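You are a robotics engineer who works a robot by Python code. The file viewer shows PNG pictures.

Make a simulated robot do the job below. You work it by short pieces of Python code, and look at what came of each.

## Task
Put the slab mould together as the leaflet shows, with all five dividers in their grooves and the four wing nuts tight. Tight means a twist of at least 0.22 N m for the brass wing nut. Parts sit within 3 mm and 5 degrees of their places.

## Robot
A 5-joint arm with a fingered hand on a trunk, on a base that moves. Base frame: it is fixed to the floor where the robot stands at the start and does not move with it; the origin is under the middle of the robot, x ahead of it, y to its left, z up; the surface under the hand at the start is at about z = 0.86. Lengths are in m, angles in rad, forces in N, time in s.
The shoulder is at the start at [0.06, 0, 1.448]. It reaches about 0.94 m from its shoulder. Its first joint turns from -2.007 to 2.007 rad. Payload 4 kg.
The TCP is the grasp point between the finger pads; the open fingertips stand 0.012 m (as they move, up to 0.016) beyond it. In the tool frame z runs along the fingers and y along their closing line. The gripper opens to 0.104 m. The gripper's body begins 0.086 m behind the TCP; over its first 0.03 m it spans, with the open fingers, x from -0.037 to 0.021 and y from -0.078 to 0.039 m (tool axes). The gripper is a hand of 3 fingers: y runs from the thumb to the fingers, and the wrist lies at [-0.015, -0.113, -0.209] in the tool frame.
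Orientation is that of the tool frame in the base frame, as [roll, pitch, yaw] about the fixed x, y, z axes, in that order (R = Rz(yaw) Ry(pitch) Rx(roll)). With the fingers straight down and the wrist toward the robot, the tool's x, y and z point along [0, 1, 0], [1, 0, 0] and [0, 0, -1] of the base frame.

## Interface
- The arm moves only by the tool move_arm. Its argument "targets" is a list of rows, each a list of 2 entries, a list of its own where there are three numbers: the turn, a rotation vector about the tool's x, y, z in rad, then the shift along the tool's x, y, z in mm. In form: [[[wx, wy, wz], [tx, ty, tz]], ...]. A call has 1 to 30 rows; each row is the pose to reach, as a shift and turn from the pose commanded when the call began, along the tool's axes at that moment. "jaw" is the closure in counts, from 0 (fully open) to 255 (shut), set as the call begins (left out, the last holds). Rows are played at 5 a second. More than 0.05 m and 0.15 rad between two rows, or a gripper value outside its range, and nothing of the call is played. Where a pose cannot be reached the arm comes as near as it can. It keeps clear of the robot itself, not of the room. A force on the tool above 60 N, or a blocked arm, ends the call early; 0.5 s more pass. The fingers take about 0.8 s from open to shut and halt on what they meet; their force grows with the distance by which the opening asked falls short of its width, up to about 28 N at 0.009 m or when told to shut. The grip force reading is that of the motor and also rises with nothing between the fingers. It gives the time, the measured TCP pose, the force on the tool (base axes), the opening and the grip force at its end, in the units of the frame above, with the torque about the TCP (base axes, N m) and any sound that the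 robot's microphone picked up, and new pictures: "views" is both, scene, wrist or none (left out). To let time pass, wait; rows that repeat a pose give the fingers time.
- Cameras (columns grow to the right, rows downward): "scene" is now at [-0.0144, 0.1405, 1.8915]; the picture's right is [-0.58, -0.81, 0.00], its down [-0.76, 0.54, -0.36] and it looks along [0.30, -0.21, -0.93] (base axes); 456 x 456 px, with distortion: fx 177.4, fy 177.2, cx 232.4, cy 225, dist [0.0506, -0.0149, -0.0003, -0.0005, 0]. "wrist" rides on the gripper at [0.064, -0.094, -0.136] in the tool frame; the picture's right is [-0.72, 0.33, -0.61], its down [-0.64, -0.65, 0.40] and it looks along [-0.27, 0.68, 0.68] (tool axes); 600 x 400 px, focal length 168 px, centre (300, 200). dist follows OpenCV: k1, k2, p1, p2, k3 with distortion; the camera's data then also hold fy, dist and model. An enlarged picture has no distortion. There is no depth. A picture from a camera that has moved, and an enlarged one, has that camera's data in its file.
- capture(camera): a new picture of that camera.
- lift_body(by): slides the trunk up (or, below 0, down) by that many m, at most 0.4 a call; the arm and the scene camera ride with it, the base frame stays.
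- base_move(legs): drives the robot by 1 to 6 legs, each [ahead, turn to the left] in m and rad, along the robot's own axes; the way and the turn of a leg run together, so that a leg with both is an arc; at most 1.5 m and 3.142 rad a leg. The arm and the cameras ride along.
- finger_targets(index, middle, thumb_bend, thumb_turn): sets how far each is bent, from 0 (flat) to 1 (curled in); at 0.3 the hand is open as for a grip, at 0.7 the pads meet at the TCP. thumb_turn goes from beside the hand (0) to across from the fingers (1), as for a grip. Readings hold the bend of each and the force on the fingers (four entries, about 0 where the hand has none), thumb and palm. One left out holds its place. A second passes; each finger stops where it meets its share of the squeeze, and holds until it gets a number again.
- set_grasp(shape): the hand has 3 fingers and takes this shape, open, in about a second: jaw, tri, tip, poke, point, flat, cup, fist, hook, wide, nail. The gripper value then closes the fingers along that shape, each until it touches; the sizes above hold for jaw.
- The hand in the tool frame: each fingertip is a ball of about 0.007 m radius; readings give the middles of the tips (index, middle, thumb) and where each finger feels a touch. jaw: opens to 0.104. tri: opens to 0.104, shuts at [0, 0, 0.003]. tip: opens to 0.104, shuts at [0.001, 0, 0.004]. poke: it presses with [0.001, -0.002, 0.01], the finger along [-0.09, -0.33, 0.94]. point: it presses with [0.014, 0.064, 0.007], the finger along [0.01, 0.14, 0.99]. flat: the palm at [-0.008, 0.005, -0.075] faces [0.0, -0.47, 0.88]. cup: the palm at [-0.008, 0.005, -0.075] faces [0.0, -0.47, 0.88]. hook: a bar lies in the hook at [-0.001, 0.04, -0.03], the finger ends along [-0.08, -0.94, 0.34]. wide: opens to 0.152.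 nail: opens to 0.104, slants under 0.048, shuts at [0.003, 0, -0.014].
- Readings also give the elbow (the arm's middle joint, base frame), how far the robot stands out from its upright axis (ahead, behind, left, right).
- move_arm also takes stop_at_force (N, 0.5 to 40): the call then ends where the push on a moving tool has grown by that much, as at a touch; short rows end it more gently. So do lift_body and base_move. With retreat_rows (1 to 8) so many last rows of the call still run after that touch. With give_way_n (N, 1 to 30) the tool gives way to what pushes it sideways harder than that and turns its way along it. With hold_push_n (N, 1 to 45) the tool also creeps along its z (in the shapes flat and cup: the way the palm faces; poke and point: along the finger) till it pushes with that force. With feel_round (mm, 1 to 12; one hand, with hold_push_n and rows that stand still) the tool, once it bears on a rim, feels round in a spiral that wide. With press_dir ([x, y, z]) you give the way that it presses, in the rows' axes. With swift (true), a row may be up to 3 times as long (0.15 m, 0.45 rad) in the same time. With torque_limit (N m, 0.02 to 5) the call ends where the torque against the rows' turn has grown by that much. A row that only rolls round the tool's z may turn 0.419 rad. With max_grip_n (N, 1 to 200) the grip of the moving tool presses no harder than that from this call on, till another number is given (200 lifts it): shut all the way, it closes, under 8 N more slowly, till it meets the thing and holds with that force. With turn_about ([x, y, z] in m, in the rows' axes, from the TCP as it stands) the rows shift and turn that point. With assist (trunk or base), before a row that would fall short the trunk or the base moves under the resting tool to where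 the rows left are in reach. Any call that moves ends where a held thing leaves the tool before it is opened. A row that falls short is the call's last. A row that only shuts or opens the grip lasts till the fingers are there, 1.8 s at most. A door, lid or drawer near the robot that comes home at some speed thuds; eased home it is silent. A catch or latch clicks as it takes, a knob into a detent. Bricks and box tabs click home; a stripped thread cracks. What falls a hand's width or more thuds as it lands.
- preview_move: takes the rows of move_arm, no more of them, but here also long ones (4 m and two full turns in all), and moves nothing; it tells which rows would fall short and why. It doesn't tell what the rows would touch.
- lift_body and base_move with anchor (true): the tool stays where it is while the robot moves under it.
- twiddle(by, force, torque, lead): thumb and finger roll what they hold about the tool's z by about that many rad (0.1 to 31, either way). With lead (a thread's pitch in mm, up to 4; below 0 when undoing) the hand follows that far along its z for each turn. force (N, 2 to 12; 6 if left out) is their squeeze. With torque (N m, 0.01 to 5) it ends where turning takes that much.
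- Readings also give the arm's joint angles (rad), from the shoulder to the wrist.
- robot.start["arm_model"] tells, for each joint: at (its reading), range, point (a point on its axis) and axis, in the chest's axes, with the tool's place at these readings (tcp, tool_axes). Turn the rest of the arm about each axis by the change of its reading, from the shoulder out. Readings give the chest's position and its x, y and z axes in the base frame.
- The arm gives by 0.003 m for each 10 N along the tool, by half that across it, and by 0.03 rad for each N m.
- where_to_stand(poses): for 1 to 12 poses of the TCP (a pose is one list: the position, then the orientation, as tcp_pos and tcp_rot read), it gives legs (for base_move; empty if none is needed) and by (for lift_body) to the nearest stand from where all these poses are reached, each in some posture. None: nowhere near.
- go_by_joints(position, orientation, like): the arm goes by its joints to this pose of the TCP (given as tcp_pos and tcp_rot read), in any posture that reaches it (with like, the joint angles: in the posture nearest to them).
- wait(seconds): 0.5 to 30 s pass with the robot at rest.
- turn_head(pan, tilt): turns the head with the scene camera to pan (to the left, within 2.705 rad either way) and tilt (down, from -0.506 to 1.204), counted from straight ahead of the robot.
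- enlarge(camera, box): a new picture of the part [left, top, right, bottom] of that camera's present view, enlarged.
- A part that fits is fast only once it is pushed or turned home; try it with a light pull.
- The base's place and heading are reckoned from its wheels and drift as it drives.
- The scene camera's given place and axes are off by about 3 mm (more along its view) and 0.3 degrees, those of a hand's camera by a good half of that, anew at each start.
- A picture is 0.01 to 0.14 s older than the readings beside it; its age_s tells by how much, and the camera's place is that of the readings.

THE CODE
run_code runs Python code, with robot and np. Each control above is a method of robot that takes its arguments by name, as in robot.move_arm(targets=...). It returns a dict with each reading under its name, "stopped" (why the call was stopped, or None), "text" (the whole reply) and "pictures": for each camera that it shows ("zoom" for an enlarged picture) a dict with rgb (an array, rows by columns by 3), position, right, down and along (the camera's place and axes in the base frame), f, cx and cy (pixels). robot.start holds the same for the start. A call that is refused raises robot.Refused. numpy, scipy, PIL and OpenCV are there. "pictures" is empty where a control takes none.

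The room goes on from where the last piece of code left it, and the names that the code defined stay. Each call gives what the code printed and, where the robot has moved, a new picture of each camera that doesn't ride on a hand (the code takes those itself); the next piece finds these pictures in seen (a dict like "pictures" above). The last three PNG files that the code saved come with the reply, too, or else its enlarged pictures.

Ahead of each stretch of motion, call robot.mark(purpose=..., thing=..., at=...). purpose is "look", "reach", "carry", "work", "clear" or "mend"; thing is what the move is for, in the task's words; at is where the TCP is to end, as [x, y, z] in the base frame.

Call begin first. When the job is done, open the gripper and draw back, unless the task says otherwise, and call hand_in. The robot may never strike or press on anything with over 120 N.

Request:
begin()

```text
The code runs in /workdir/runs/start0.
time_s: 0.0
tcp_pos: [0.2967, -0.141, 1.0198]
tcp_rot: [-3.141, -0.004, 0.971]
wrist_force: [0.8, 0.6, 0.5]
wrist_torque: [-0.02, 0.0, 0.02]
opening: 0.1035
grip_force: 0.0
shape: jaw
bend: [0.3, 0.3, 0.3, 0.97]
finger forces: [0.0, 0.0, 0.0, 0.1, 0.0, 0.0]
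fingertips: [[0.0062, 0.0577, 0.0026], [-0.0107, 0.0584, 0.0032], [0.0002, -0.0596, 0.0018]]
joint angles: [0.593, 1.176, 0.0, 2.557, 0.0, -1.237, 0.005]
elbow: [0.3333, -0.1818, 1.5432]
trunk travel left (down, up): [-0.961, 0.029]
robot x, y, heading: [-0.0032, -0.0035, -0.001]
stands out: [0.415, 0.286, 0.326, 0.326]
chest position: [-0.0009, -0.0002, 1.4471]
chest axes: [[1.0, 0.0, 0.0], [0.0, 1.0, 0.0], [0.0, 0.0, 1.0]]
head pan, tilt: [-0.62, 1.201]
at 0 s; pictures: scene
```

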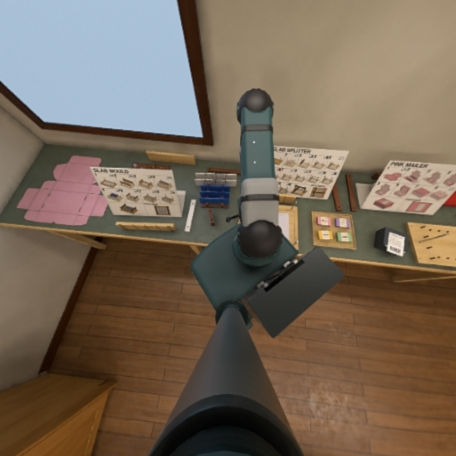

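```python
import numpy as np, json
from PIL import Image
print({k:(v if k not in('pictures',) else list(v.keys())) for k,v in robot.start.items()})
def save(p,name):
    Image.fromarray(p['rgb']).save(name)
r=robot.enlarge(camera='scene',box=[85,150,195,230])
print(r['text'])
save(r['pictures']['zoom'],'a.png')
r=robot.enlarge(camera='scene',box=[100,135,270,255])
save(r['pictures']['zoom'],'b.png')
print({k:v for k,v in r['pictures']['zoom'].items() if k!='rgb'}, r['pictures']['zoom']['rgb'].shape)
```

```text
{'stopped': None, 'text': 'time_s: 0.0\ntcp_pos: [0.2967, -0.141, 1.0198]\ntcp_rot: [-3.141, -0.004, 0.971]\nwrist_force: [0.8, 0.6, 0.5]\nwrist_torque: [-0.02, 0.0, 0.02]\nopening: 0.1035\ngrip_force: 0.0\nshape: jaw\nbend: [0.3, 0.3, 0.3, 0.97]\nfinger forces: [0.0, 0.0, 0.0, 0.1, 0.0, 0.0]\nfingertips: [[0.0062, 0.0577, 0.0026], [-0.0107, 0.0584, 0.0032], [0.0002, -0.0596, 0.0018]]\njoint angles: [0.593, 1.176, 0.0, 2.557, 0.0, -1.237, 0.005]\nelbow: [0.3333, -0.1818, 1.5432]\ntrunk travel left (down, up): [-0.961, 0.029]\nrobot x, y, heading: [-0.0032, -0.0035, -0.001]\nstands out: [0.415, 0.286, 0.326, 0.326]\nchest position: [-0.0009, -0.0002, 1.4471]\nchest axes: [[1.0, 0.0, 0.0], [0.0, 1.0, 0.0], [0.0, 0.0, 1.0]]\nhead pan, tilt: [-0.62, 1.201]', 'time_s': 0.0, 'tcp_pos': [0.2967, -0.141, 1.0198], 'tcp_rot': [-3.141, -0.004, 0.971], 'wrist_force': [0.8, 0.6, 0.5], 'wrist_torque': [-0.02, 0.0, 0.02], 'opening': 0.1035, 'grip_force': 0.0, 'shape': 'jaw', 'bend': [0.3, 0.3, 0.3, 0.97], 'finger forces': [0.0, 0.0, 0.0, 0.1, 0.0, 0.0], 'fingertips': [[0.0062, 0.0577, 0.0026], [-0.0107, 0.0584, 0.0032], [0.0002, -0.0596, 0.0018]], 'joint angles': [0.593, 1.176, 0.0, 2.557, 0.0, -1.237, 0.005], 'elbow': [0.3333, -0.1818, 1.5432], 'trunk travel left (down, up)':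 [-0.961, 0.029], 'robot x, y, heading': [-0.0032, -0.0035, -0.001], 'stands out': [0.415, 0.286, 0.326, 0.326], 'chest position': [-0.0009, -0.0002, 1.4471], 'chest axes': [[1.0, 0.0, 0.0], [0.0, 1.0, 0.0], [0.0, 0.0, 1.0]], 'head pan, tilt': [-0.62, 1.201], 'pictures': ['scene', 'wrist'], 'arm_model': {'at': [0.59394, 1.17635, 0.0, 2.55621, 0.0, -1.23674, 0.00506], 'range': [[-1.95477, 1.95477], [-0.31416, 2.70526], [0.0, 0.0], [0.03491, 2.56563], [0.0, 0.0], [-2.00713, 2.00713], [-3.00197, 3.00197]], 'point': [[0.06, 0.0, -0.0999], [0.06, 0.0, 0.0001], [0.1379, -0.0526, 0.0392], [0.3315, -0.1834, 0.096], [0.3048, -0.1654, -0.0191], [0.1935, -0.0902, -0.2193], [0.2284, -0.1138, -0.2752]], 'axis': [[0.0, 0.0, -1.0], [0.5596, 0.8287, 0.0], [0.0, 0.0, 0.0], [0.5596, 0.8287, 0.0], [0.0, 0.0, 0.0], [0.5596, 0.8287, 0.0], [0.4988, -0.3368, -0.7986]], 'slides': [False, False, False, False, False, False, False], 'tcp': [0.2962, -0.1411, -0.4285], 'tool_axes': [[0.563, 0.8265, 0.0031], [0.8265, -0.563, 0.0001], [0.0018, 0.0025, -1.0]]}}
4.29 times; it has an f, cx and cy of its own
{'position': array([-0.0144,  0.1405,  1.8915]), 'right': array([-0.5801, -0.8145,  0.    ]), 'down': array([-0.7592,  0.5407, -0.3623]), 'along': array([ 0.2951, -0.2102, -0.932 ]), 'f': 485.1, 'cx': 353.4, 'cy': 308.5, 'age_s': 0.093} (456, 456, 3)
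at 0 s; pictures: a.png, b.png
```

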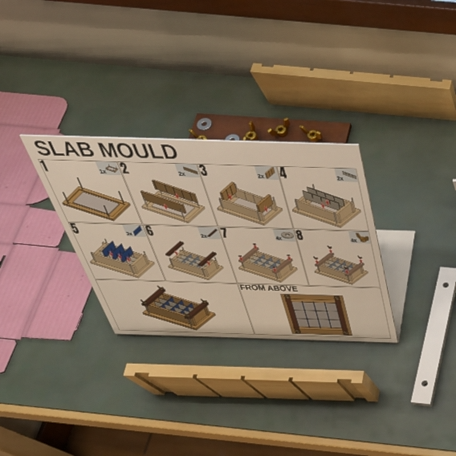

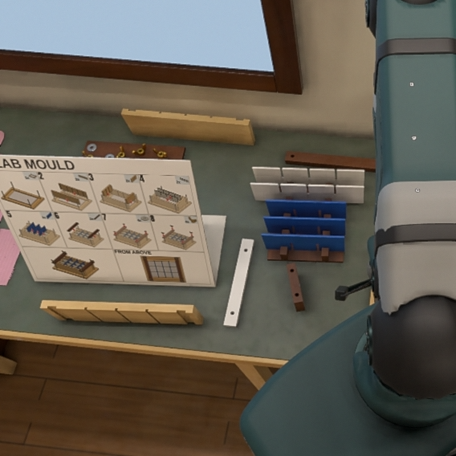

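```python
import cv2
def zoom(box,cam='scene',name=None,scale=2):
    r=robot.enlarge(camera=cam,box=list(map(int,box)))
    p=r['pictures']['zoom']
    if name:
        im=Image.fromarray(p['rgb'])
        im=im.resize((im.width*scale,im.height*scale),Image.LANCZOS); im.save(name)
    return p
zoom([88,160,138,210],name='a.png')
zoom([130,162,182,214],name='b.png')
zoom([250,130,456,290],name='c.png')
```

```text
at 0 s; pictures: a.png, b.png, c.png
```

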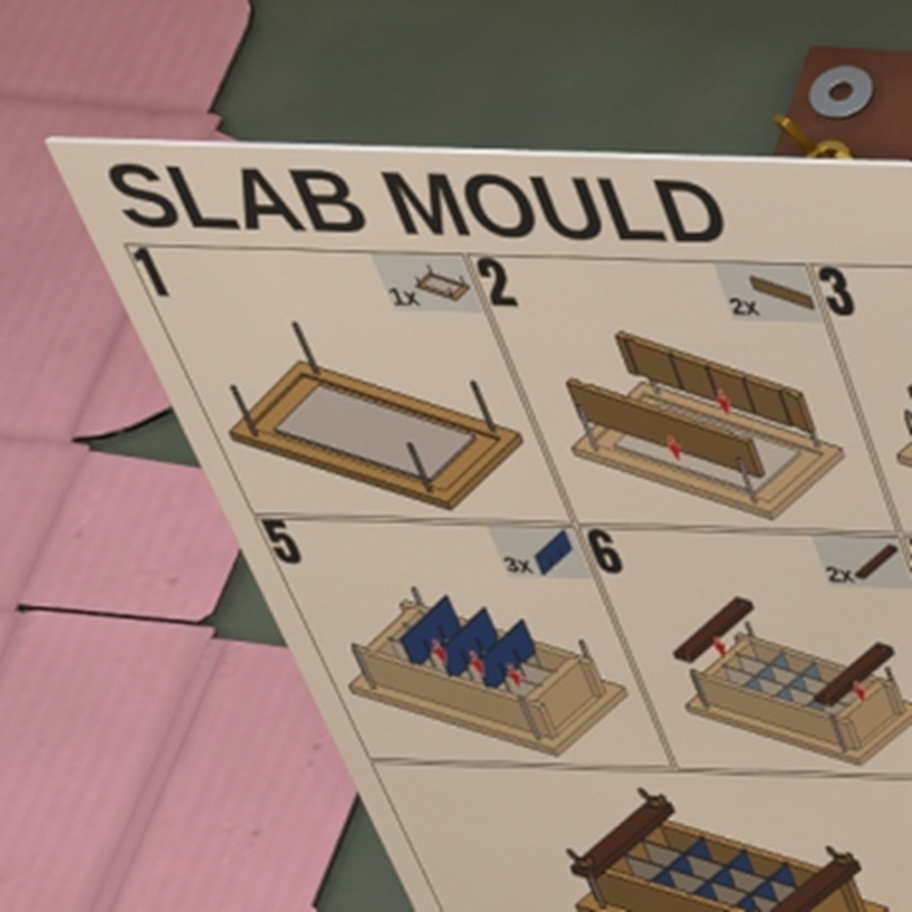

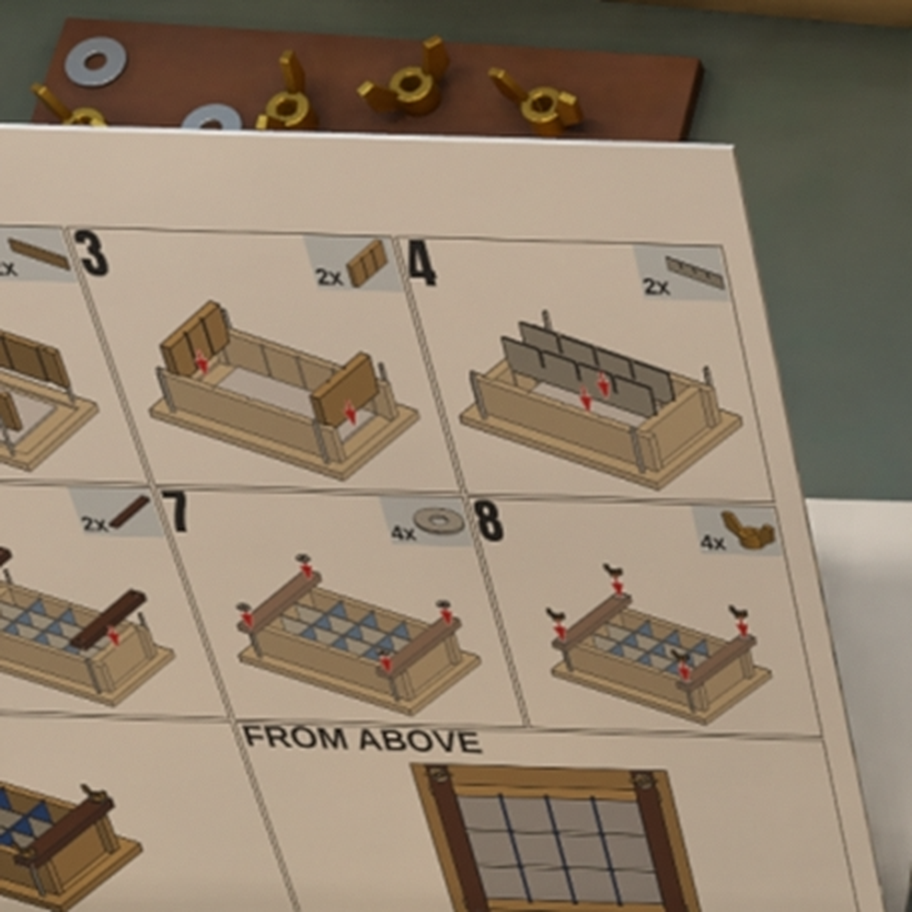

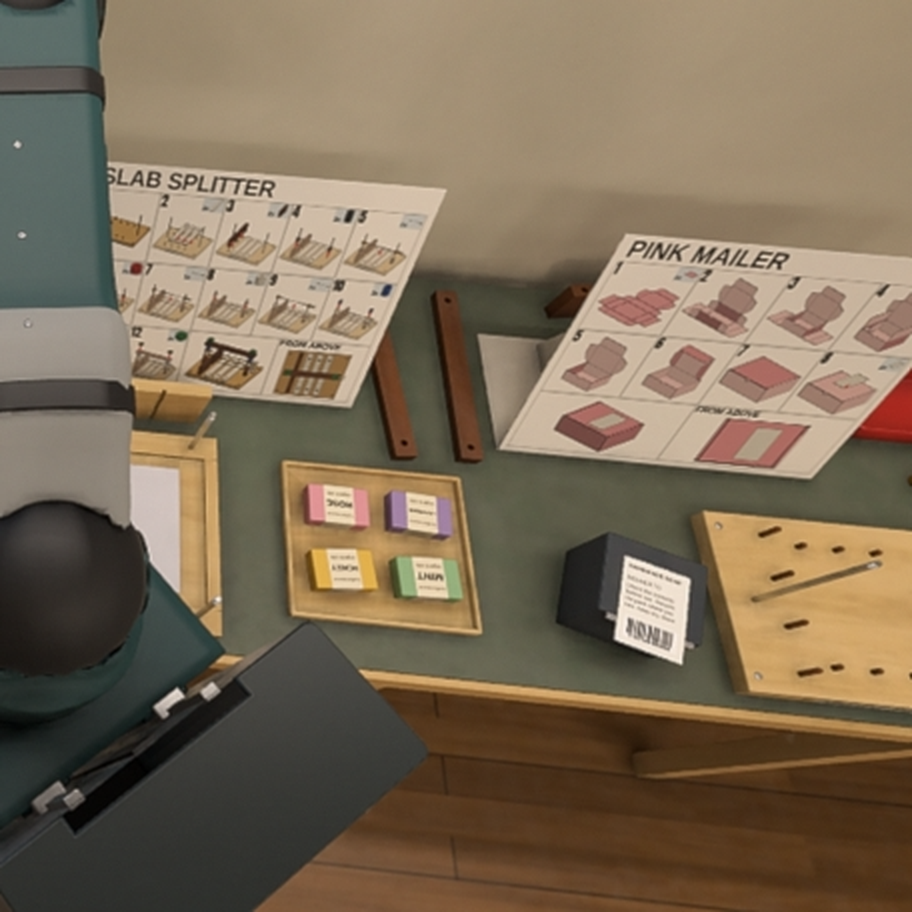

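```python
r=robot.capture(camera='wrist')
p=r['pictures']['wrist']
print({k:v for k,v in p.items() if k!='rgb'})
im=Image.fromarray(p['rgb']).resize((1200,800),Image.LANCZOS); im.save('a.png')
zoom([180,160,256,236],name='b.png')
zoom([140,190,190,240],name='c.png')
```

```text
{'position': array([ 0.2526, -0.0347,  1.1539]), 'right': array([-0.1364, -0.78  ,  0.6107]), 'down': array([-0.8997, -0.1605, -0.4059]), 'along': array([ 0.4146, -0.6048, -0.68  ]), 'f': 168.2, 'cx': 300.0, 'cy': 200.0, 'age_s': 0.089}
at 0 s; pictures: a.png, b.png, c.png
```

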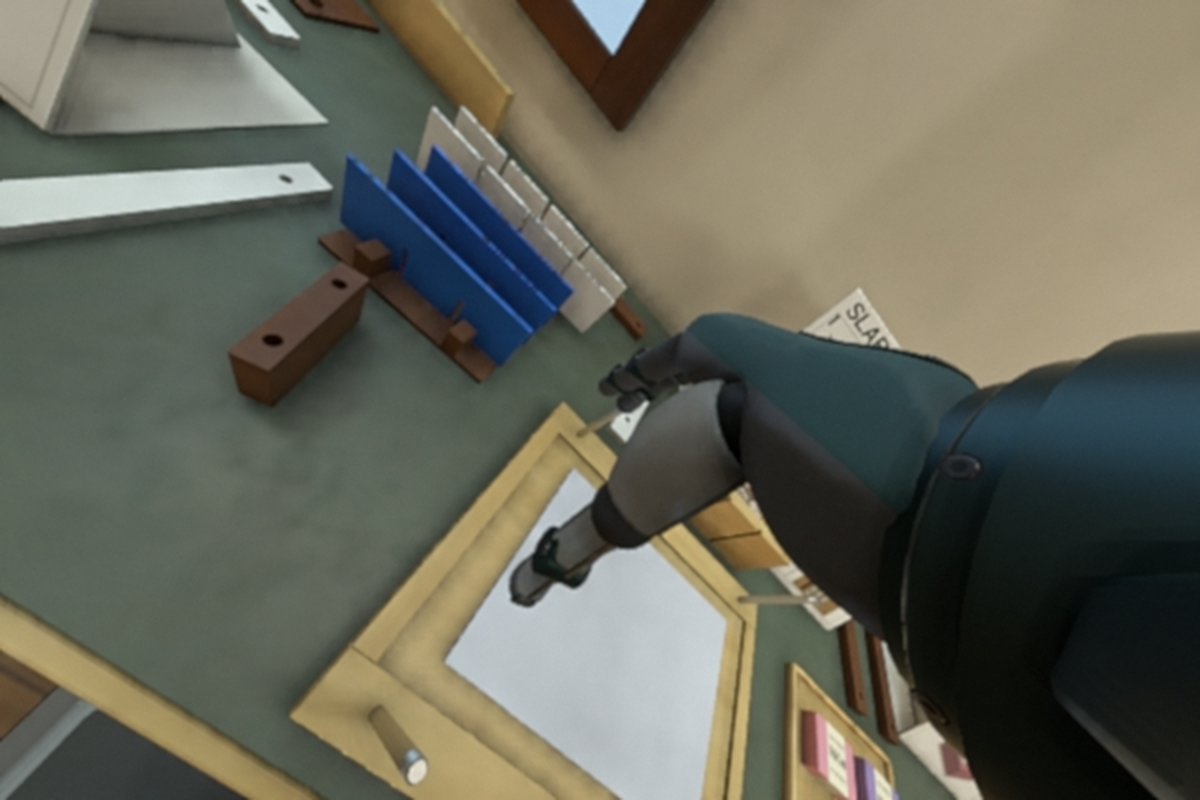

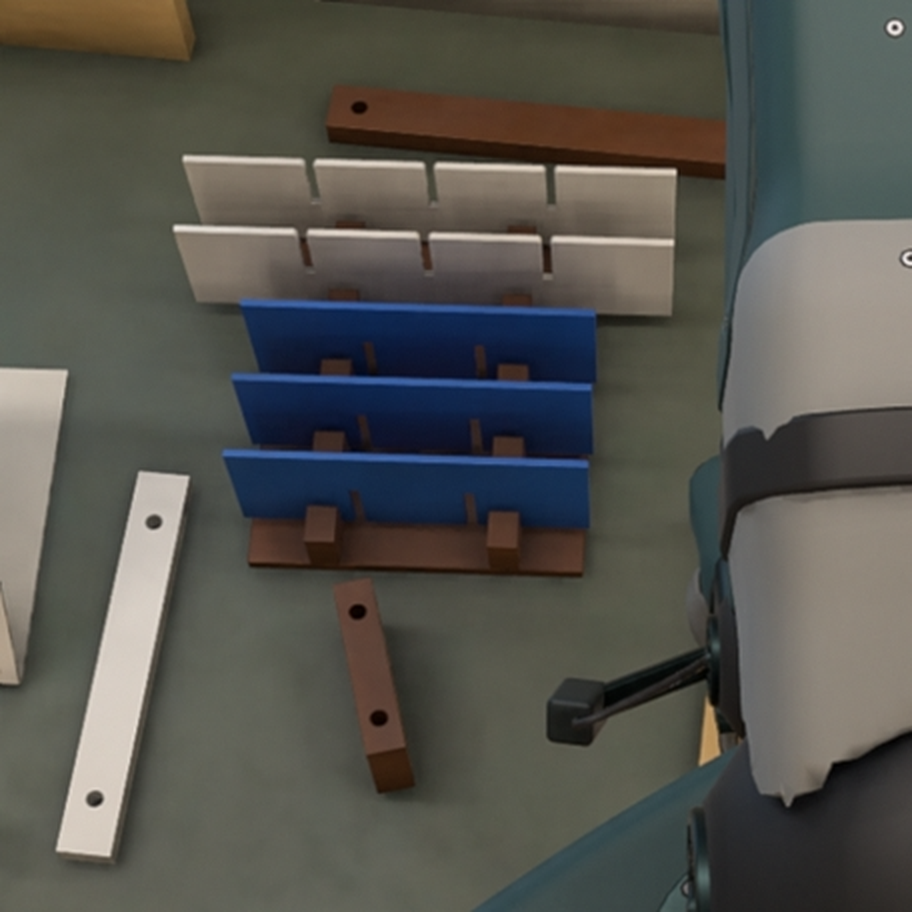

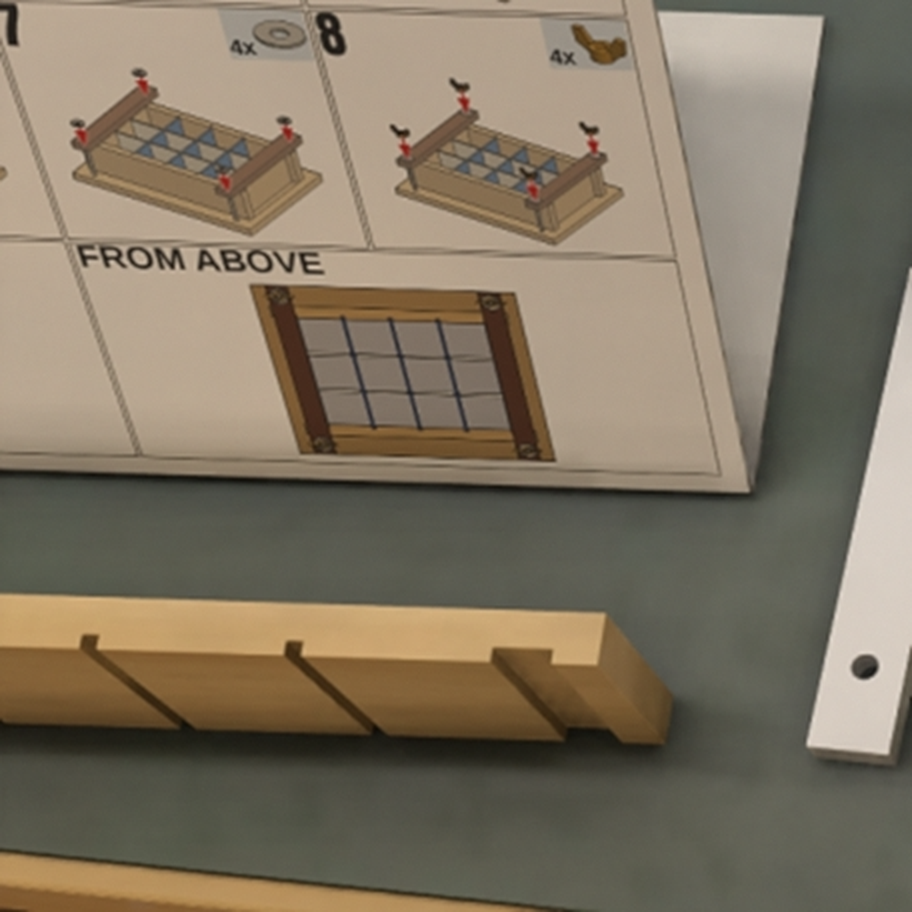

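```python
import time, os
print(os.getcwd())
from scipy.spatial.transform import Rotation as Rot
from scipy.optimize import least_squares
np.set_printoptions(precision=4,suppress=True,linewidth=160)
def camR(p): 
    M=np.array([p['right'],p['down'],p['along']],float).T
    u,s,vt=np.linalg.svd(M); return u@vt
def proj(p,X):
    X=np.asarray(X,float); c=(X-p['position'])@camR(p)
    x=c[...,0]/c[...,2]; y=c[...,1]/c[...,2]
    if p.get('dist') is not None:
        k1,k2,p1,p2,k3=p['dist']; r2=x*x+y*y; g=1+k1*r2+k2*r2**2+k3*r2**3
        x,y=x*g+2*p1*x*y+p2*(r2+2*x*x), y*g+p1*(r2+2*y*y)+2*p2*x*y
    return np.stack([x*p['f']+p['cx'],y*p.get('fy',p['f'])+p['cy']],-1)
def ray(p,uv):
    x=(uv[0]-p['cx'])/p['f']; y=(uv[1]-p['cy'])/p.get('fy',p['f'])
    if p.get('dist') is not None:
        x,y=cv2.undistortPoints(np.array([[[x,y]]],float),np.eye(3),np.array(p['dist'],float))[0,0]
    d=camR(p)@np.array([x,y,1.]); return d/np.linalg.norm(d)
def onz(p,uv,z):
    d=ray(p,uv); o=np.array(p['position']); return o+d*(z-o[2])/d[2]
def tri(*obs):
    A=np.zeros((3,3)); b=np.zeros(3)
    for p,uv in obs:
        d=ray(p,uv); M=np.eye(3)-np.outer(d,d); A+=M; b+=M@p['position']
    X=np.linalg.solve(A,b)
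    return X,[round(float(np.linalg.norm(np.cross(X-p['position'],ray(p,uv)))),4) for p,uv in obs]
S0=robot.capture(camera='scene')['pictures']['scene']
W0=p
print({k:v for k,v in S0.items() if k!='rgb'})
for uv in [(3,223),(200,245),(300,256),(450,271),(44,143),(370,174)]:
    print(uv,onz(S0,uv,0.85))
Z1=zoom([180,160,256,236]); Z2=zoom([262,176,338,252],name='b.png')
Wz=zoom([100,10,330,210],cam='wrist',name='a.png')
Wz2=zoom([130,190,400,400],cam='wrist',name='c.png')
print({k:v for k,v in Wz.items() if k!='rgb'},Wz['rgb'].shape)
```

```text
/workdir/runs/start0
{'position': array([-0.0144,  0.1405,  1.8915]), 'right': array([-0.5801, -0.8145,  0.    ]), 'down': array([-0.7592,  0.5407, -0.3623]), 'along': array([ 0.2951, -0.2102, -0.932 ]), 'f': 177.4, 'cx': 232.4, 'cy': 225.0, 'fy': 177.2, 'dist': array([ 0.0506, -0.0149, -0.0003, -0.0005,  0.    ]), 'model': 'radial', 'age_s': 0.093}
(3, 223) [1.1314 1.0298 0.85  ]
(200, 245) [0.3231 0.1395 0.85  ]
(300, 256) [-0.0731 -0.3037  0.85  ]
(450, 271) [-0.6038 -0.9143  0.85  ]
(44, 143) [1.6384 0.6538 0.85  ]
(370, 174) [ 0.0724 -1.0857  0.85  ]
{'position': array([ 0.2526, -0.0347,  1.1539]), 'right': array([-0.1364, -0.78  ,  0.6107]), 'down': array([-0.8997, -0.1605, -0.4059]), 'along': array([ 0.4146, -0.6048, -0.68  ]), 'f': 336.5, 'cx': 470.0, 'cy': 380.0, 'age_s': 0.089} (400, 600, 3)
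at 0 s; pictures: b.png, a.png, c.png
```

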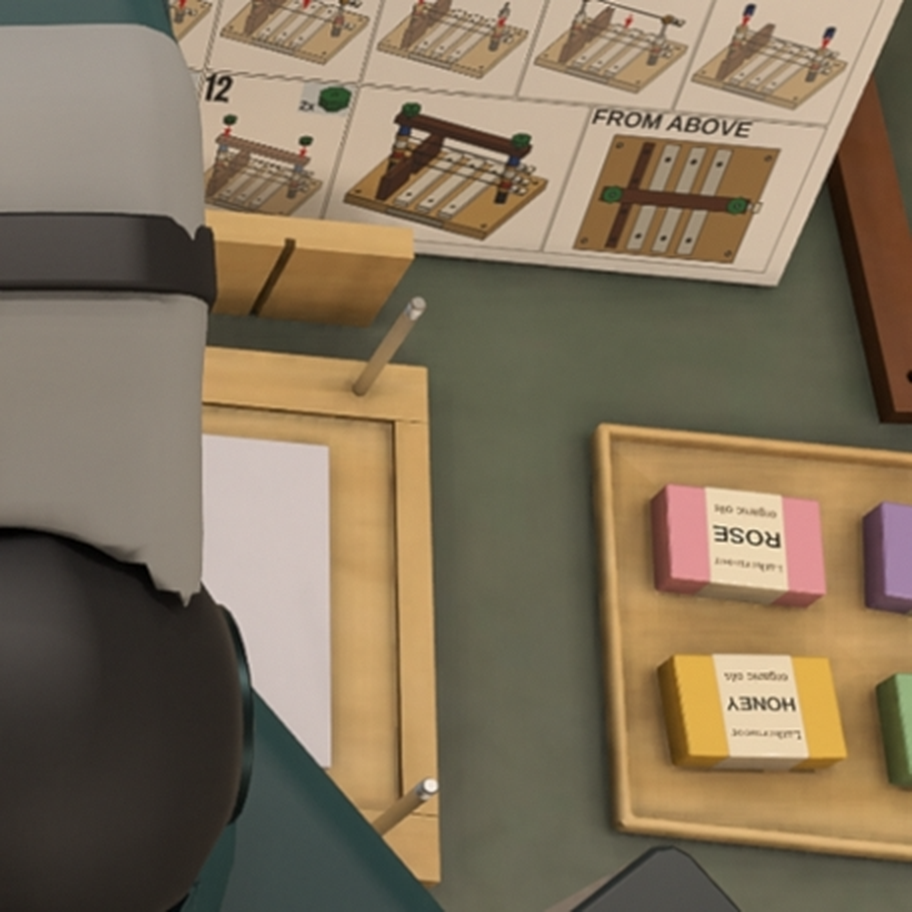

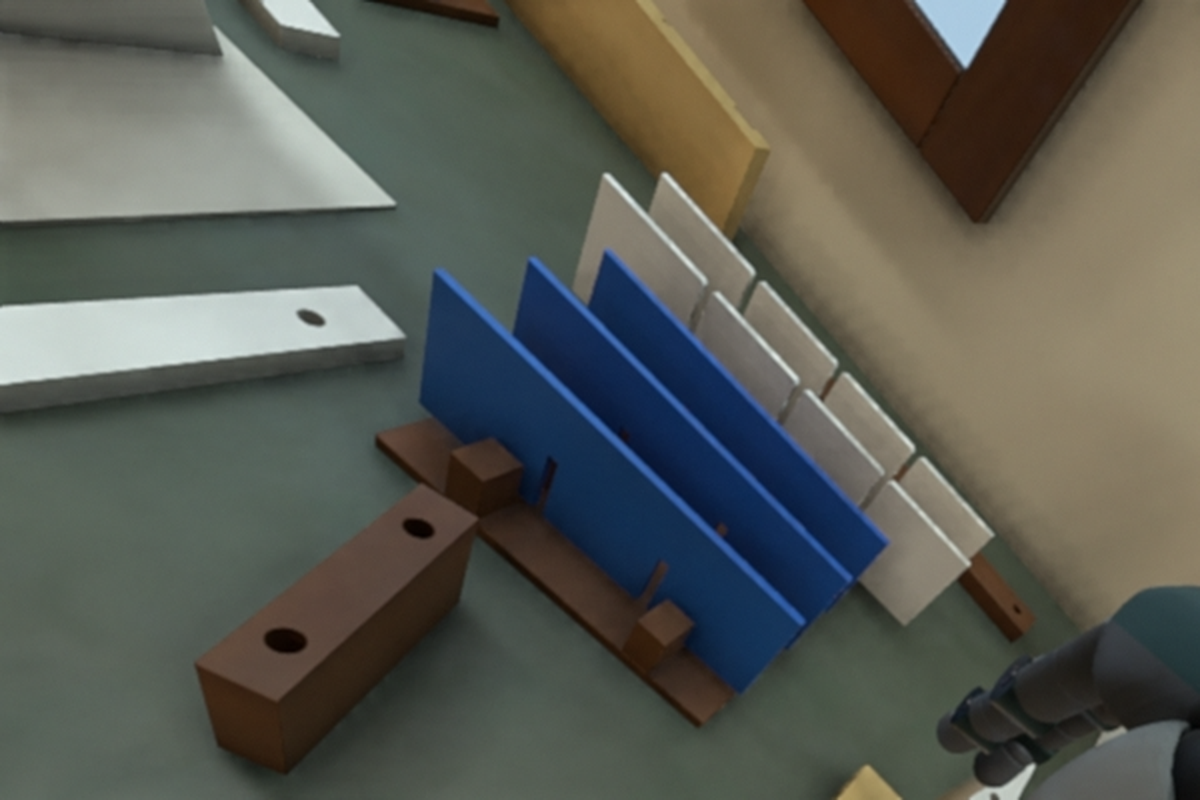

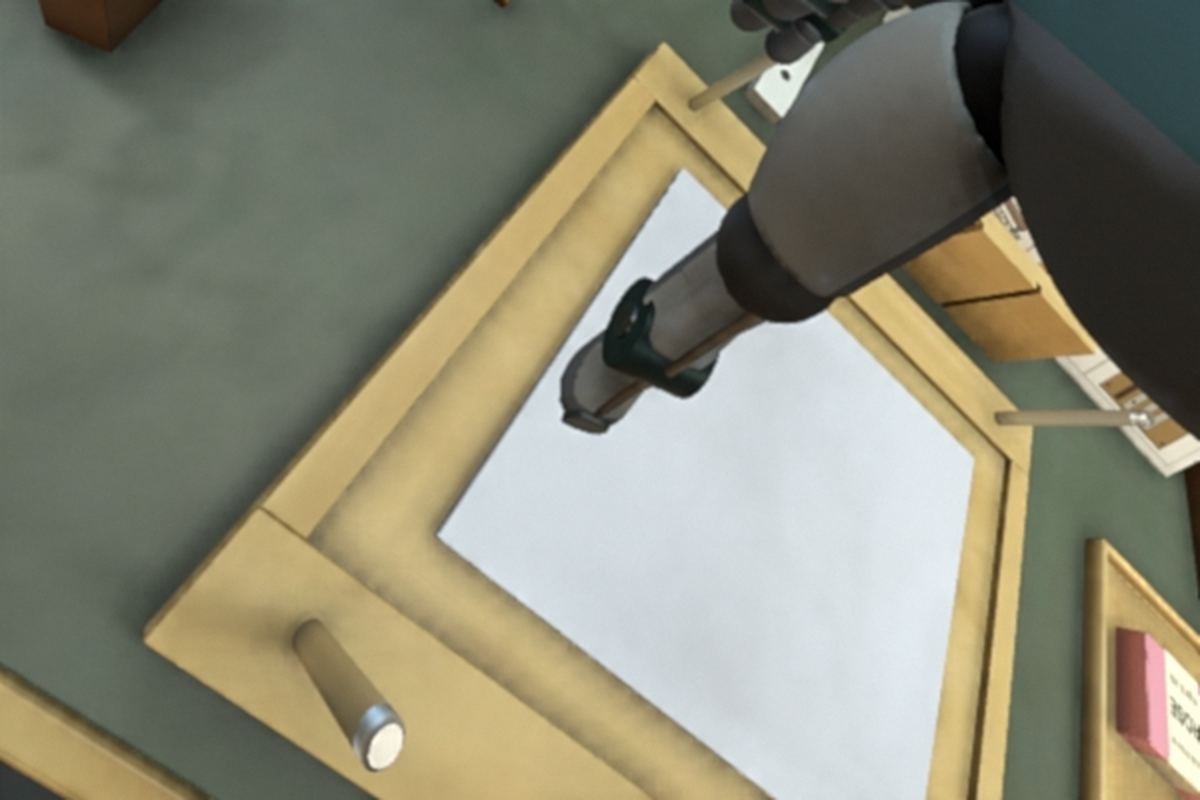

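```python
h=lambda u,v:(u/2,v/2)
C={'whitehole':((Z1,h(153,521)),(Wz,h(311,317))),
'blk1':((Z1,h(358,611)),(Wz,h(418,528))),
'blk2':((Z1,h(379,718)),(Wz,h(285,640))),
'blkbot':((Z1,h(413,786)),(Wz,h(286,772))),
'b1L':((Z1,h(223,453)),(Wz,h(434,271))),
'b1R':((Z1,h(588,464)),(Wz,h(803,626))),
'b1Rbot':((Z1,h(588,528)),(Wz,h(741,693))),
'b3L':((Z1,h(241,302)),(Wz,h(606,251))),
'b3R':((Z1,h(596,313)),(Wz,h(888,544))),
'w1L':((Z1,h(174,228)),(Wz,h(606,174))),
'w1R':((Z1,h(674,240)),(Wz,h(969,565))),
'w2L':((Z1,h(183,157)),(Wz,h(665,173))),
'w2R':((Z1,h(676,170)),(Wz,h(992,535))),
'rack':((Z1,h(249,563)),(Wz,h(376,437))),
'postTop':((Z2,h(416,304)),(Wz2,h(1143,418))),
'postBot':((Z2,h(359,390)),(Wz2,h(998,418))),
'liner':((Z2,h(329,447)),(Wz2,h(974,460))),
'basec':((Z2,h(427,368)),(Wz2,h(1033,428))),
'endtop':((Z2,h(412,258)),(Wz2,h(1093,353))),
'endbot':((Z2,h(371,325)),(Wz2,h(995,361))),
}
# bench frame: u along bench to the left, v toward wall
e=np.array([1.1314+0.6038,1.0298+0.9143]); e/=np.linalg.norm(e)
print(e,np.arctan2(-e[0],e[1]))
TH=np.arctan2(-e[0],e[1])
RB=Rot.from_euler('z',TH).as_matrix()  # bench x = toward wall, y = left
toB=lambda X:np.asarray(X)@RB
frB=lambda X:np.asarray(X)@RB.T
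for k,v in C.items():
    X,res=tri(*v); print(k,X,toB(X),res)
print(toB([0.3231,0.1395,.85]),toB([1.6384,0.6538,.85]),toB([0.0724,-1.0857,.85]))
```

```text
[0.6659 0.7461] -0.7286819509643424
whitehole [0.5782 0.0317 0.8712] [0.4102 0.4087 0.8712] [0.0005, 0.0005]
blk1 [ 0.4482 -0.0215  0.9151] [0.3487 0.2824 0.9151] [0.0002, 0.0002]
blk2 [0.393  0.0018 0.9148] [0.292  0.2631 0.9148] [0.0003, 0.0003]
blkbot [0.3751 0.0002 0.857 ] [0.2797 0.2499 0.857 ] [0.0006, 0.0006]
b1L [ 0.5517 -0.0097  0.9383] [0.4181 0.3601 0.9383] [0.0001, 0.0001]
b1R [ 0.439  -0.1583  0.9373] [0.4329 0.1742 0.9373] [0.0005, 0.0005]
b1Rbot [ 0.4341 -0.1536  0.8808] [0.4262 0.1745 0.8808] [0.0004, 0.0004]
b3L [ 0.6237 -0.0652  0.938 ] [0.5088 0.3667 0.938 ] [0.0003, 0.0003]
b3R [ 0.5097 -0.2123  0.9389] [0.5216 0.181  0.9389] [0.0001, 0.0001]
w1L [ 0.6828 -0.0606  0.9397] [0.5497 0.4095 0.9397] [0.0007, 0.0007]
w1R [ 0.5231 -0.2732  0.9376] [0.5722 0.1445 0.9376] [0.0005, 0.0005]
w2L [ 0.7191 -0.0882  0.9399] [0.5952 0.413  0.9399] [0.0008, 0.0008]
w2R [ 0.5587 -0.3     0.9381] [0.6166 0.1483 0.9381] [0.0002, 0.0002]
rack [0.5296 0.0021 0.8659] [0.3937 0.3543 0.8659] [0.0006, 0.0006]
postTop [ 0.1812 -0.458   0.9673] [ 0.4401 -0.221   0.9673] [0.0014, 0.0014]
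postBot [ 0.1806 -0.4567  0.8781] [ 0.4388 -0.2204  0.8781] [0.0004, 0.0004]
liner [ 0.1649 -0.4215  0.8776] [ 0.4037 -0.2047  0.8776] [0.0006, 0.0006]
basec [ 0.1688 -0.4944  0.8782] [ 0.4552 -0.2564  0.8782] [0.001, 0.001]
endtop [ 0.2102 -0.4976  0.9326] [ 0.4882 -0.2313  0.9326] [0.0006, 0.0006]
endbot [ 0.2094 -0.499   0.8605] [ 0.4885 -0.2328  0.8605] [0.0005, 0.0005]
[0.1482 0.3192 0.85  ] [0.787  1.5788 0.85  ] [ 0.777  -0.7618  0.85  ]
at 0 s; pictures: none, as the robot has not moved
```

```python
def ortho(pics,xr,yr,z,res=0.001,grid=0.1,name=None,fr=None):
    fr=fr or frB
    xs=np.arange(xr[1],xr[0],-res); ys=np.arange(yr[1],yr[0],-res)
    Y,X=np.meshgrid(ys,xs); P=fr(np.stack([X,Y,np.full_like(X,z)],-1))
    out=np.zeros(X.shape+(3,),np.uint8)
    for p in pics:
        uv=(proj(p,P)-0.5).astype(np.float32); H,W=p['rgb'].shape[:2]
        m=(uv[...,0]>=0)&(uv[...,0]<=W-1)&(uv[...,1]>=0)&(uv[...,1]<=H-1)&(((P-p['position'])@p['along'])>0)
        im=cv2.remap(p['rgb'],uv[...,0],uv[...,1],cv2.INTER_CUBIC); out[m]=im[m]
    if grid:
        o2=out.copy()
        for x in np.arange(np.ceil(xr[0]/grid)*grid,xr[1],grid):
            r=int(round((xr[1]-x)/res)); cv2.line(o2,(0,r),(out.shape[1],r),(255,255,0),1); cv2.putText(out,'%.3g'%round(x,4),(2,r-2),0,0.4,(255,255,0),1)
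        for y in np.arange(np.ceil(yr[0]/grid)*grid,yr[1],grid):
            c=int(round((yr[1]-y)/res)); cv2.line(o2,(c,0),(c,out.shape[0]),(255,255,0),1); cv2.putText(out,'%.3g'%round(y,4),(c+2,12),0,0.4,(255,255,0),1)
        out=cv2.addWeighted(out,0.75,o2,0.25,0)
    if name: Image.fromarray(out).save(name)
    return out
tiles0=[zoom([x,y,x+76,y+76]) for x in range(40,380,66) for y in (130,196)]
ortho([S0]+tiles0,(0.05,0.85),(0.0,1.3),0.86,name='a.png')
ortho([S0]+tiles0,(0.05,0.85),(-1.1,0.2),0.86,name='b.png')
ortho([W0,Wz,Wz2],(0.1,0.8),(-0.4,0.6),0.878,name='c.png');
```

```text
at 0 s; pictures: a.png, b.png, c.png
```

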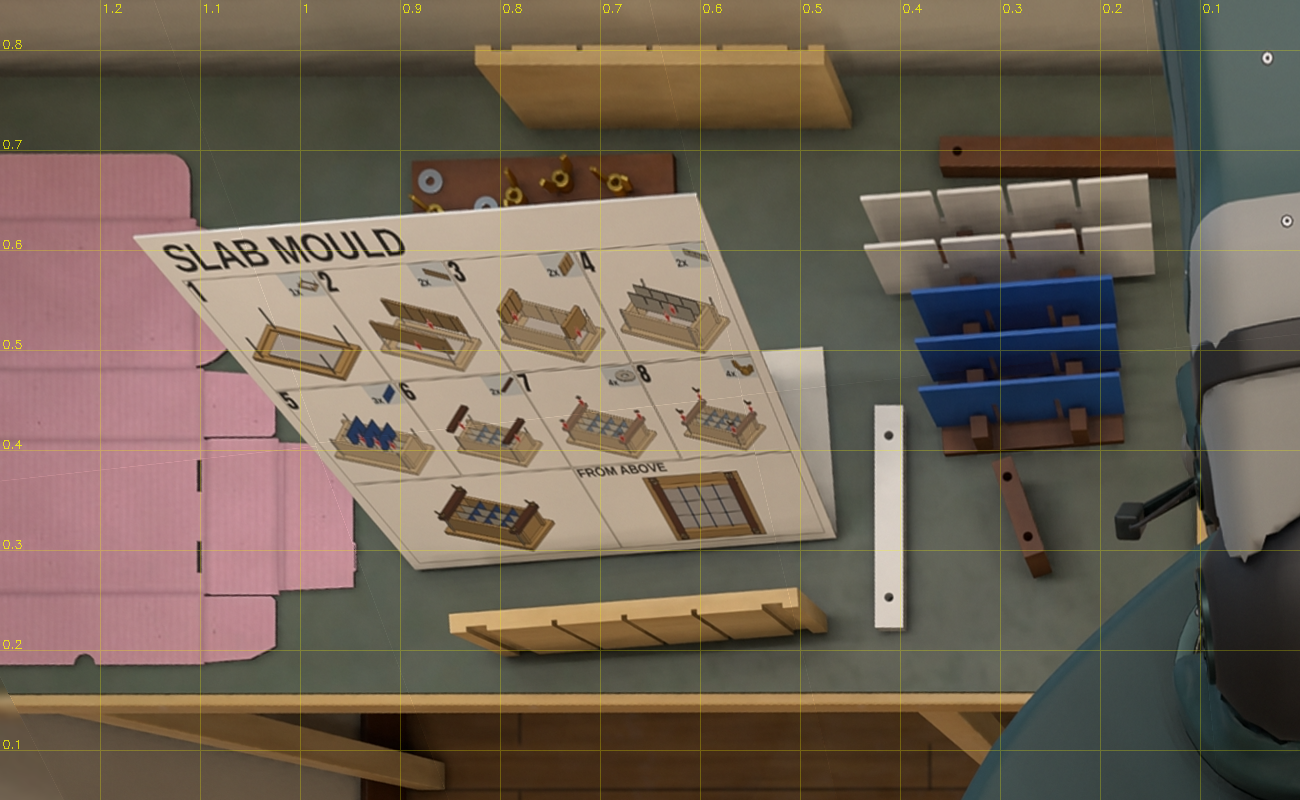

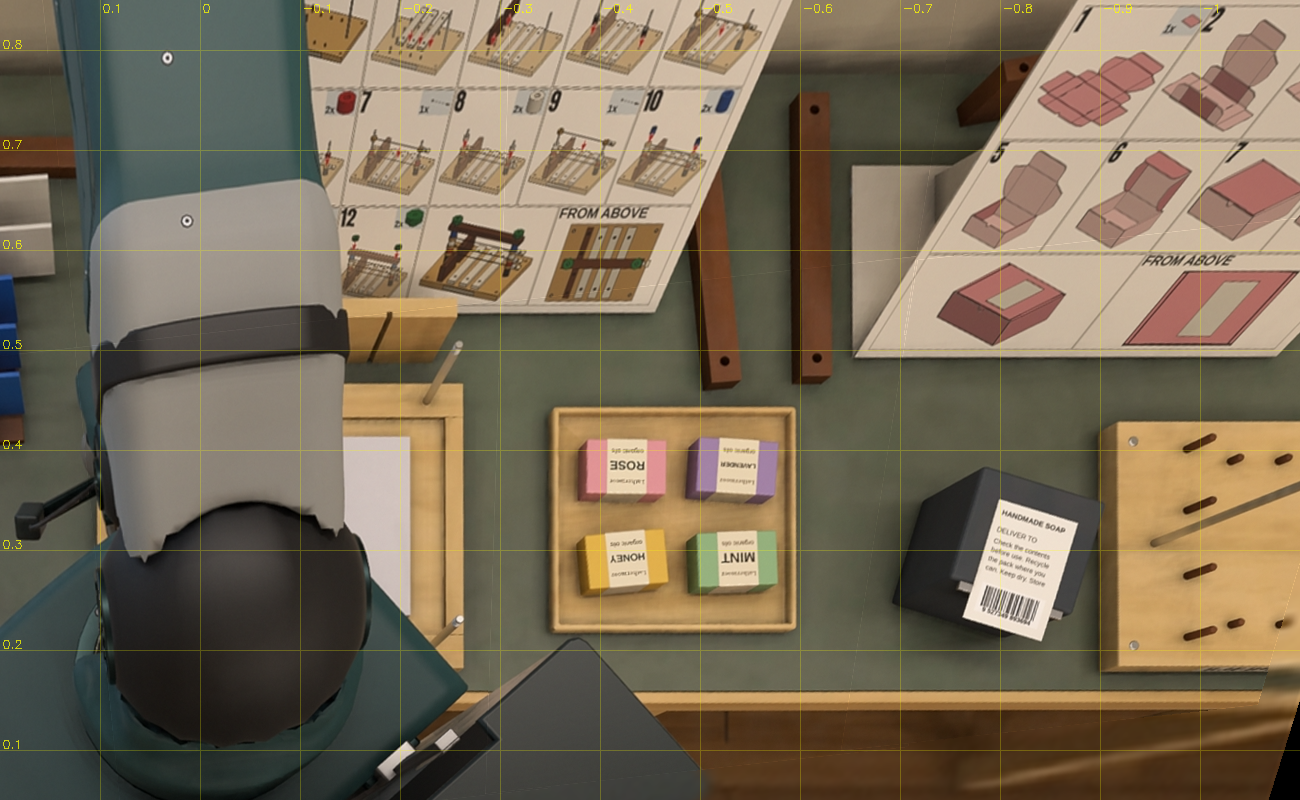

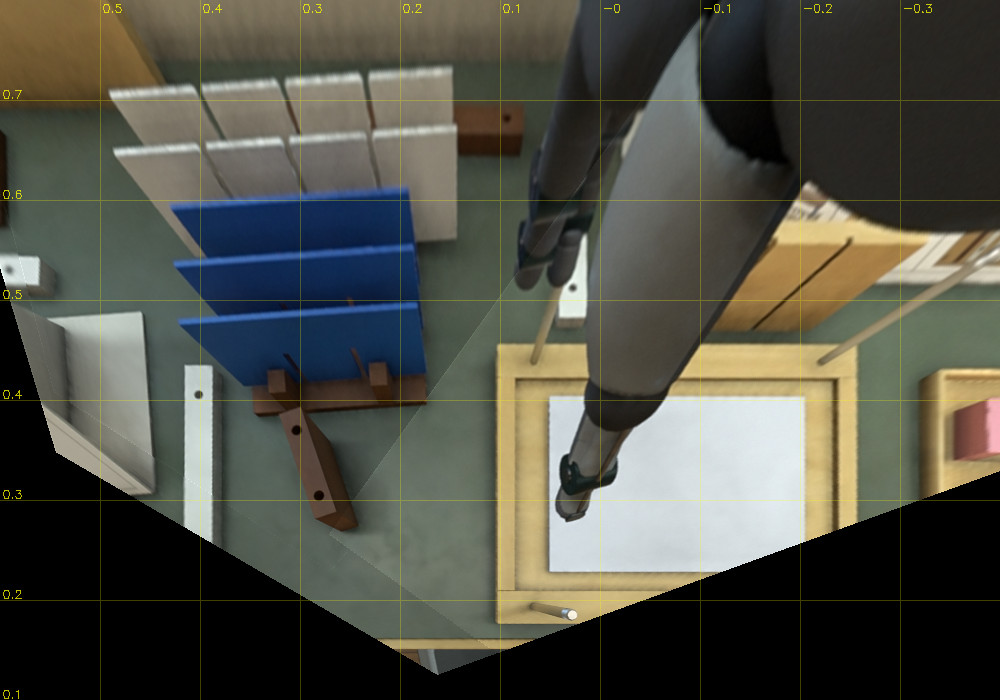

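```python
zoom([0,200,256,456],name='a.png')
zoom([200,200,456,456],name='b.png')
zoom([0,250,220,400],cam='wrist',name='c.png')
for uv in [(115,381),(100,246),(43,372),(90,456)]:
    print(uv,[toB(onz(S0,uv,z)) for z in (0,0.4,0.86)])
```

```text
(115, 381) [array([-0.8606,  0.9897,  0.    ]), array([-0.7006,  0.8005,  0.4   ]), array([-0.5167,  0.583 ,  0.86  ])]
(100, 246) [array([0.2314, 1.5559, 0.    ]), array([0.1604, 1.247 , 0.4   ]), array([0.0788, 0.8918, 0.86  ])]
(43, 372) [array([-0.8621,  1.6059,  0.    ]), array([-0.7018,  1.2865,  0.4   ]), array([-0.5175,  0.9191,  0.86  ])]
(90, 456) [array([-1.3137,  1.02  ,  0.    ]), array([-1.0579,  0.8245,  0.4   ]), array([-0.7638,  0.5996,  0.86  ])]
at 0 s; pictures: a.png, b.png, c.png
```

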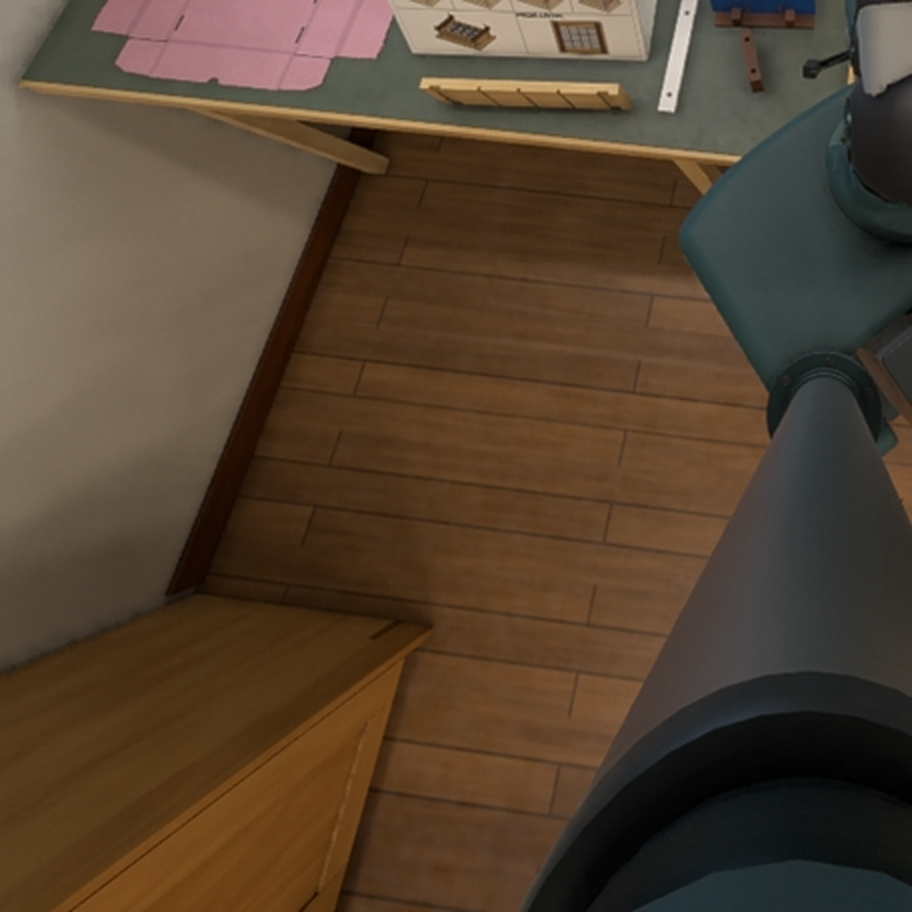

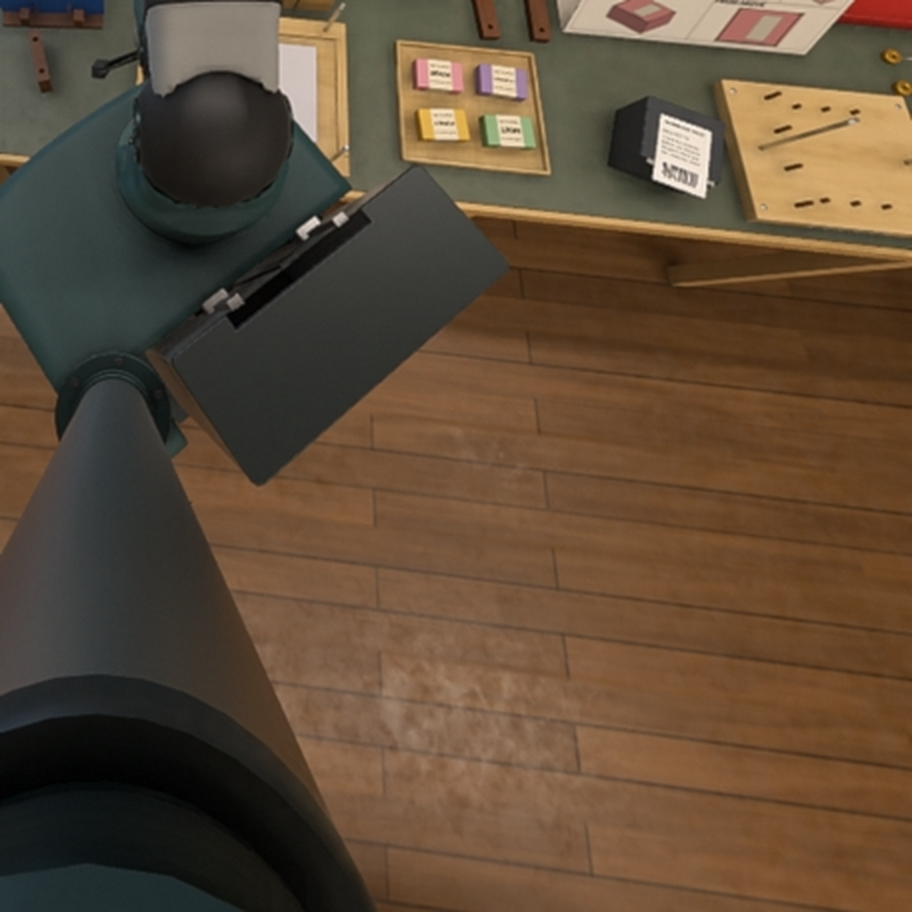

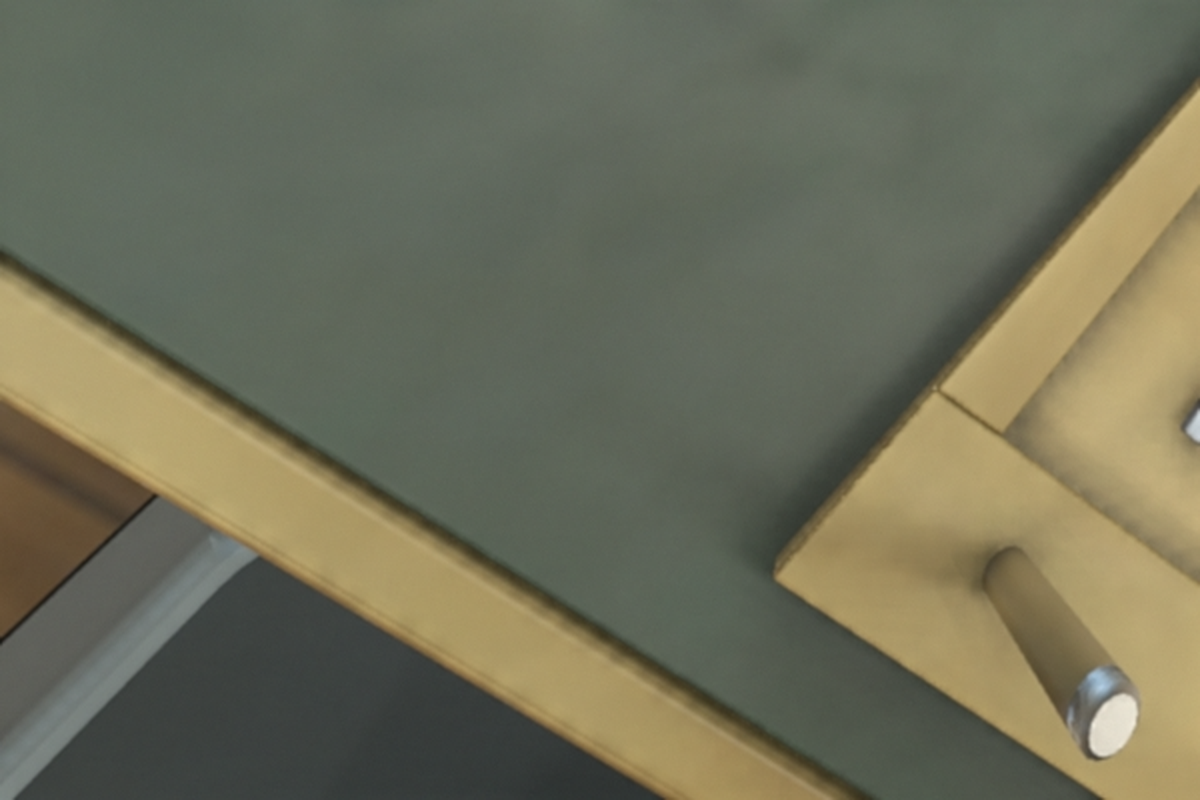

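```python
robot.mark(purpose='look',thing='parts of the slab mould on the bench',at=[0.2967,-0.141,1.0198])
r=robot.turn_head(pan=-1.75,tilt=0.95)
S1=r['pictures']['scene']; print({k:v for k,v in S1.items() if k!='rgb'}, toB(S1['position']))
zoom([0,0,456,456],name='a.png')
tiles1=[zoom([x,y,x+90,y+90]) for x in range(60,380,80) for y in (20,100,180)]
ortho([S1]+tiles1,(0.05,0.85),(-1.9,-0.4),0.86,res=0.0012,name='b.png');
```

```text
{'position': array([-0.073 ,  0.1014,  1.9077]), 'right': array([-0.9837,  0.1796,  0.    ]), 'down': array([ 0.1461,  0.8006, -0.5811]), 'along': array([-0.1044, -0.5717, -0.8138]), 'f': 177.4, 'cx': 232.4, 'cy': 225.0, 'fy': 177.2, 'dist': array([ 0.0506, -0.0149, -0.0003, -0.0005,  0.    ]), 'model': 'radial', 'age_s': 0.115} [-0.122   0.027   1.9077]
at 2 s; pictures: scene, a.png, b.png
```

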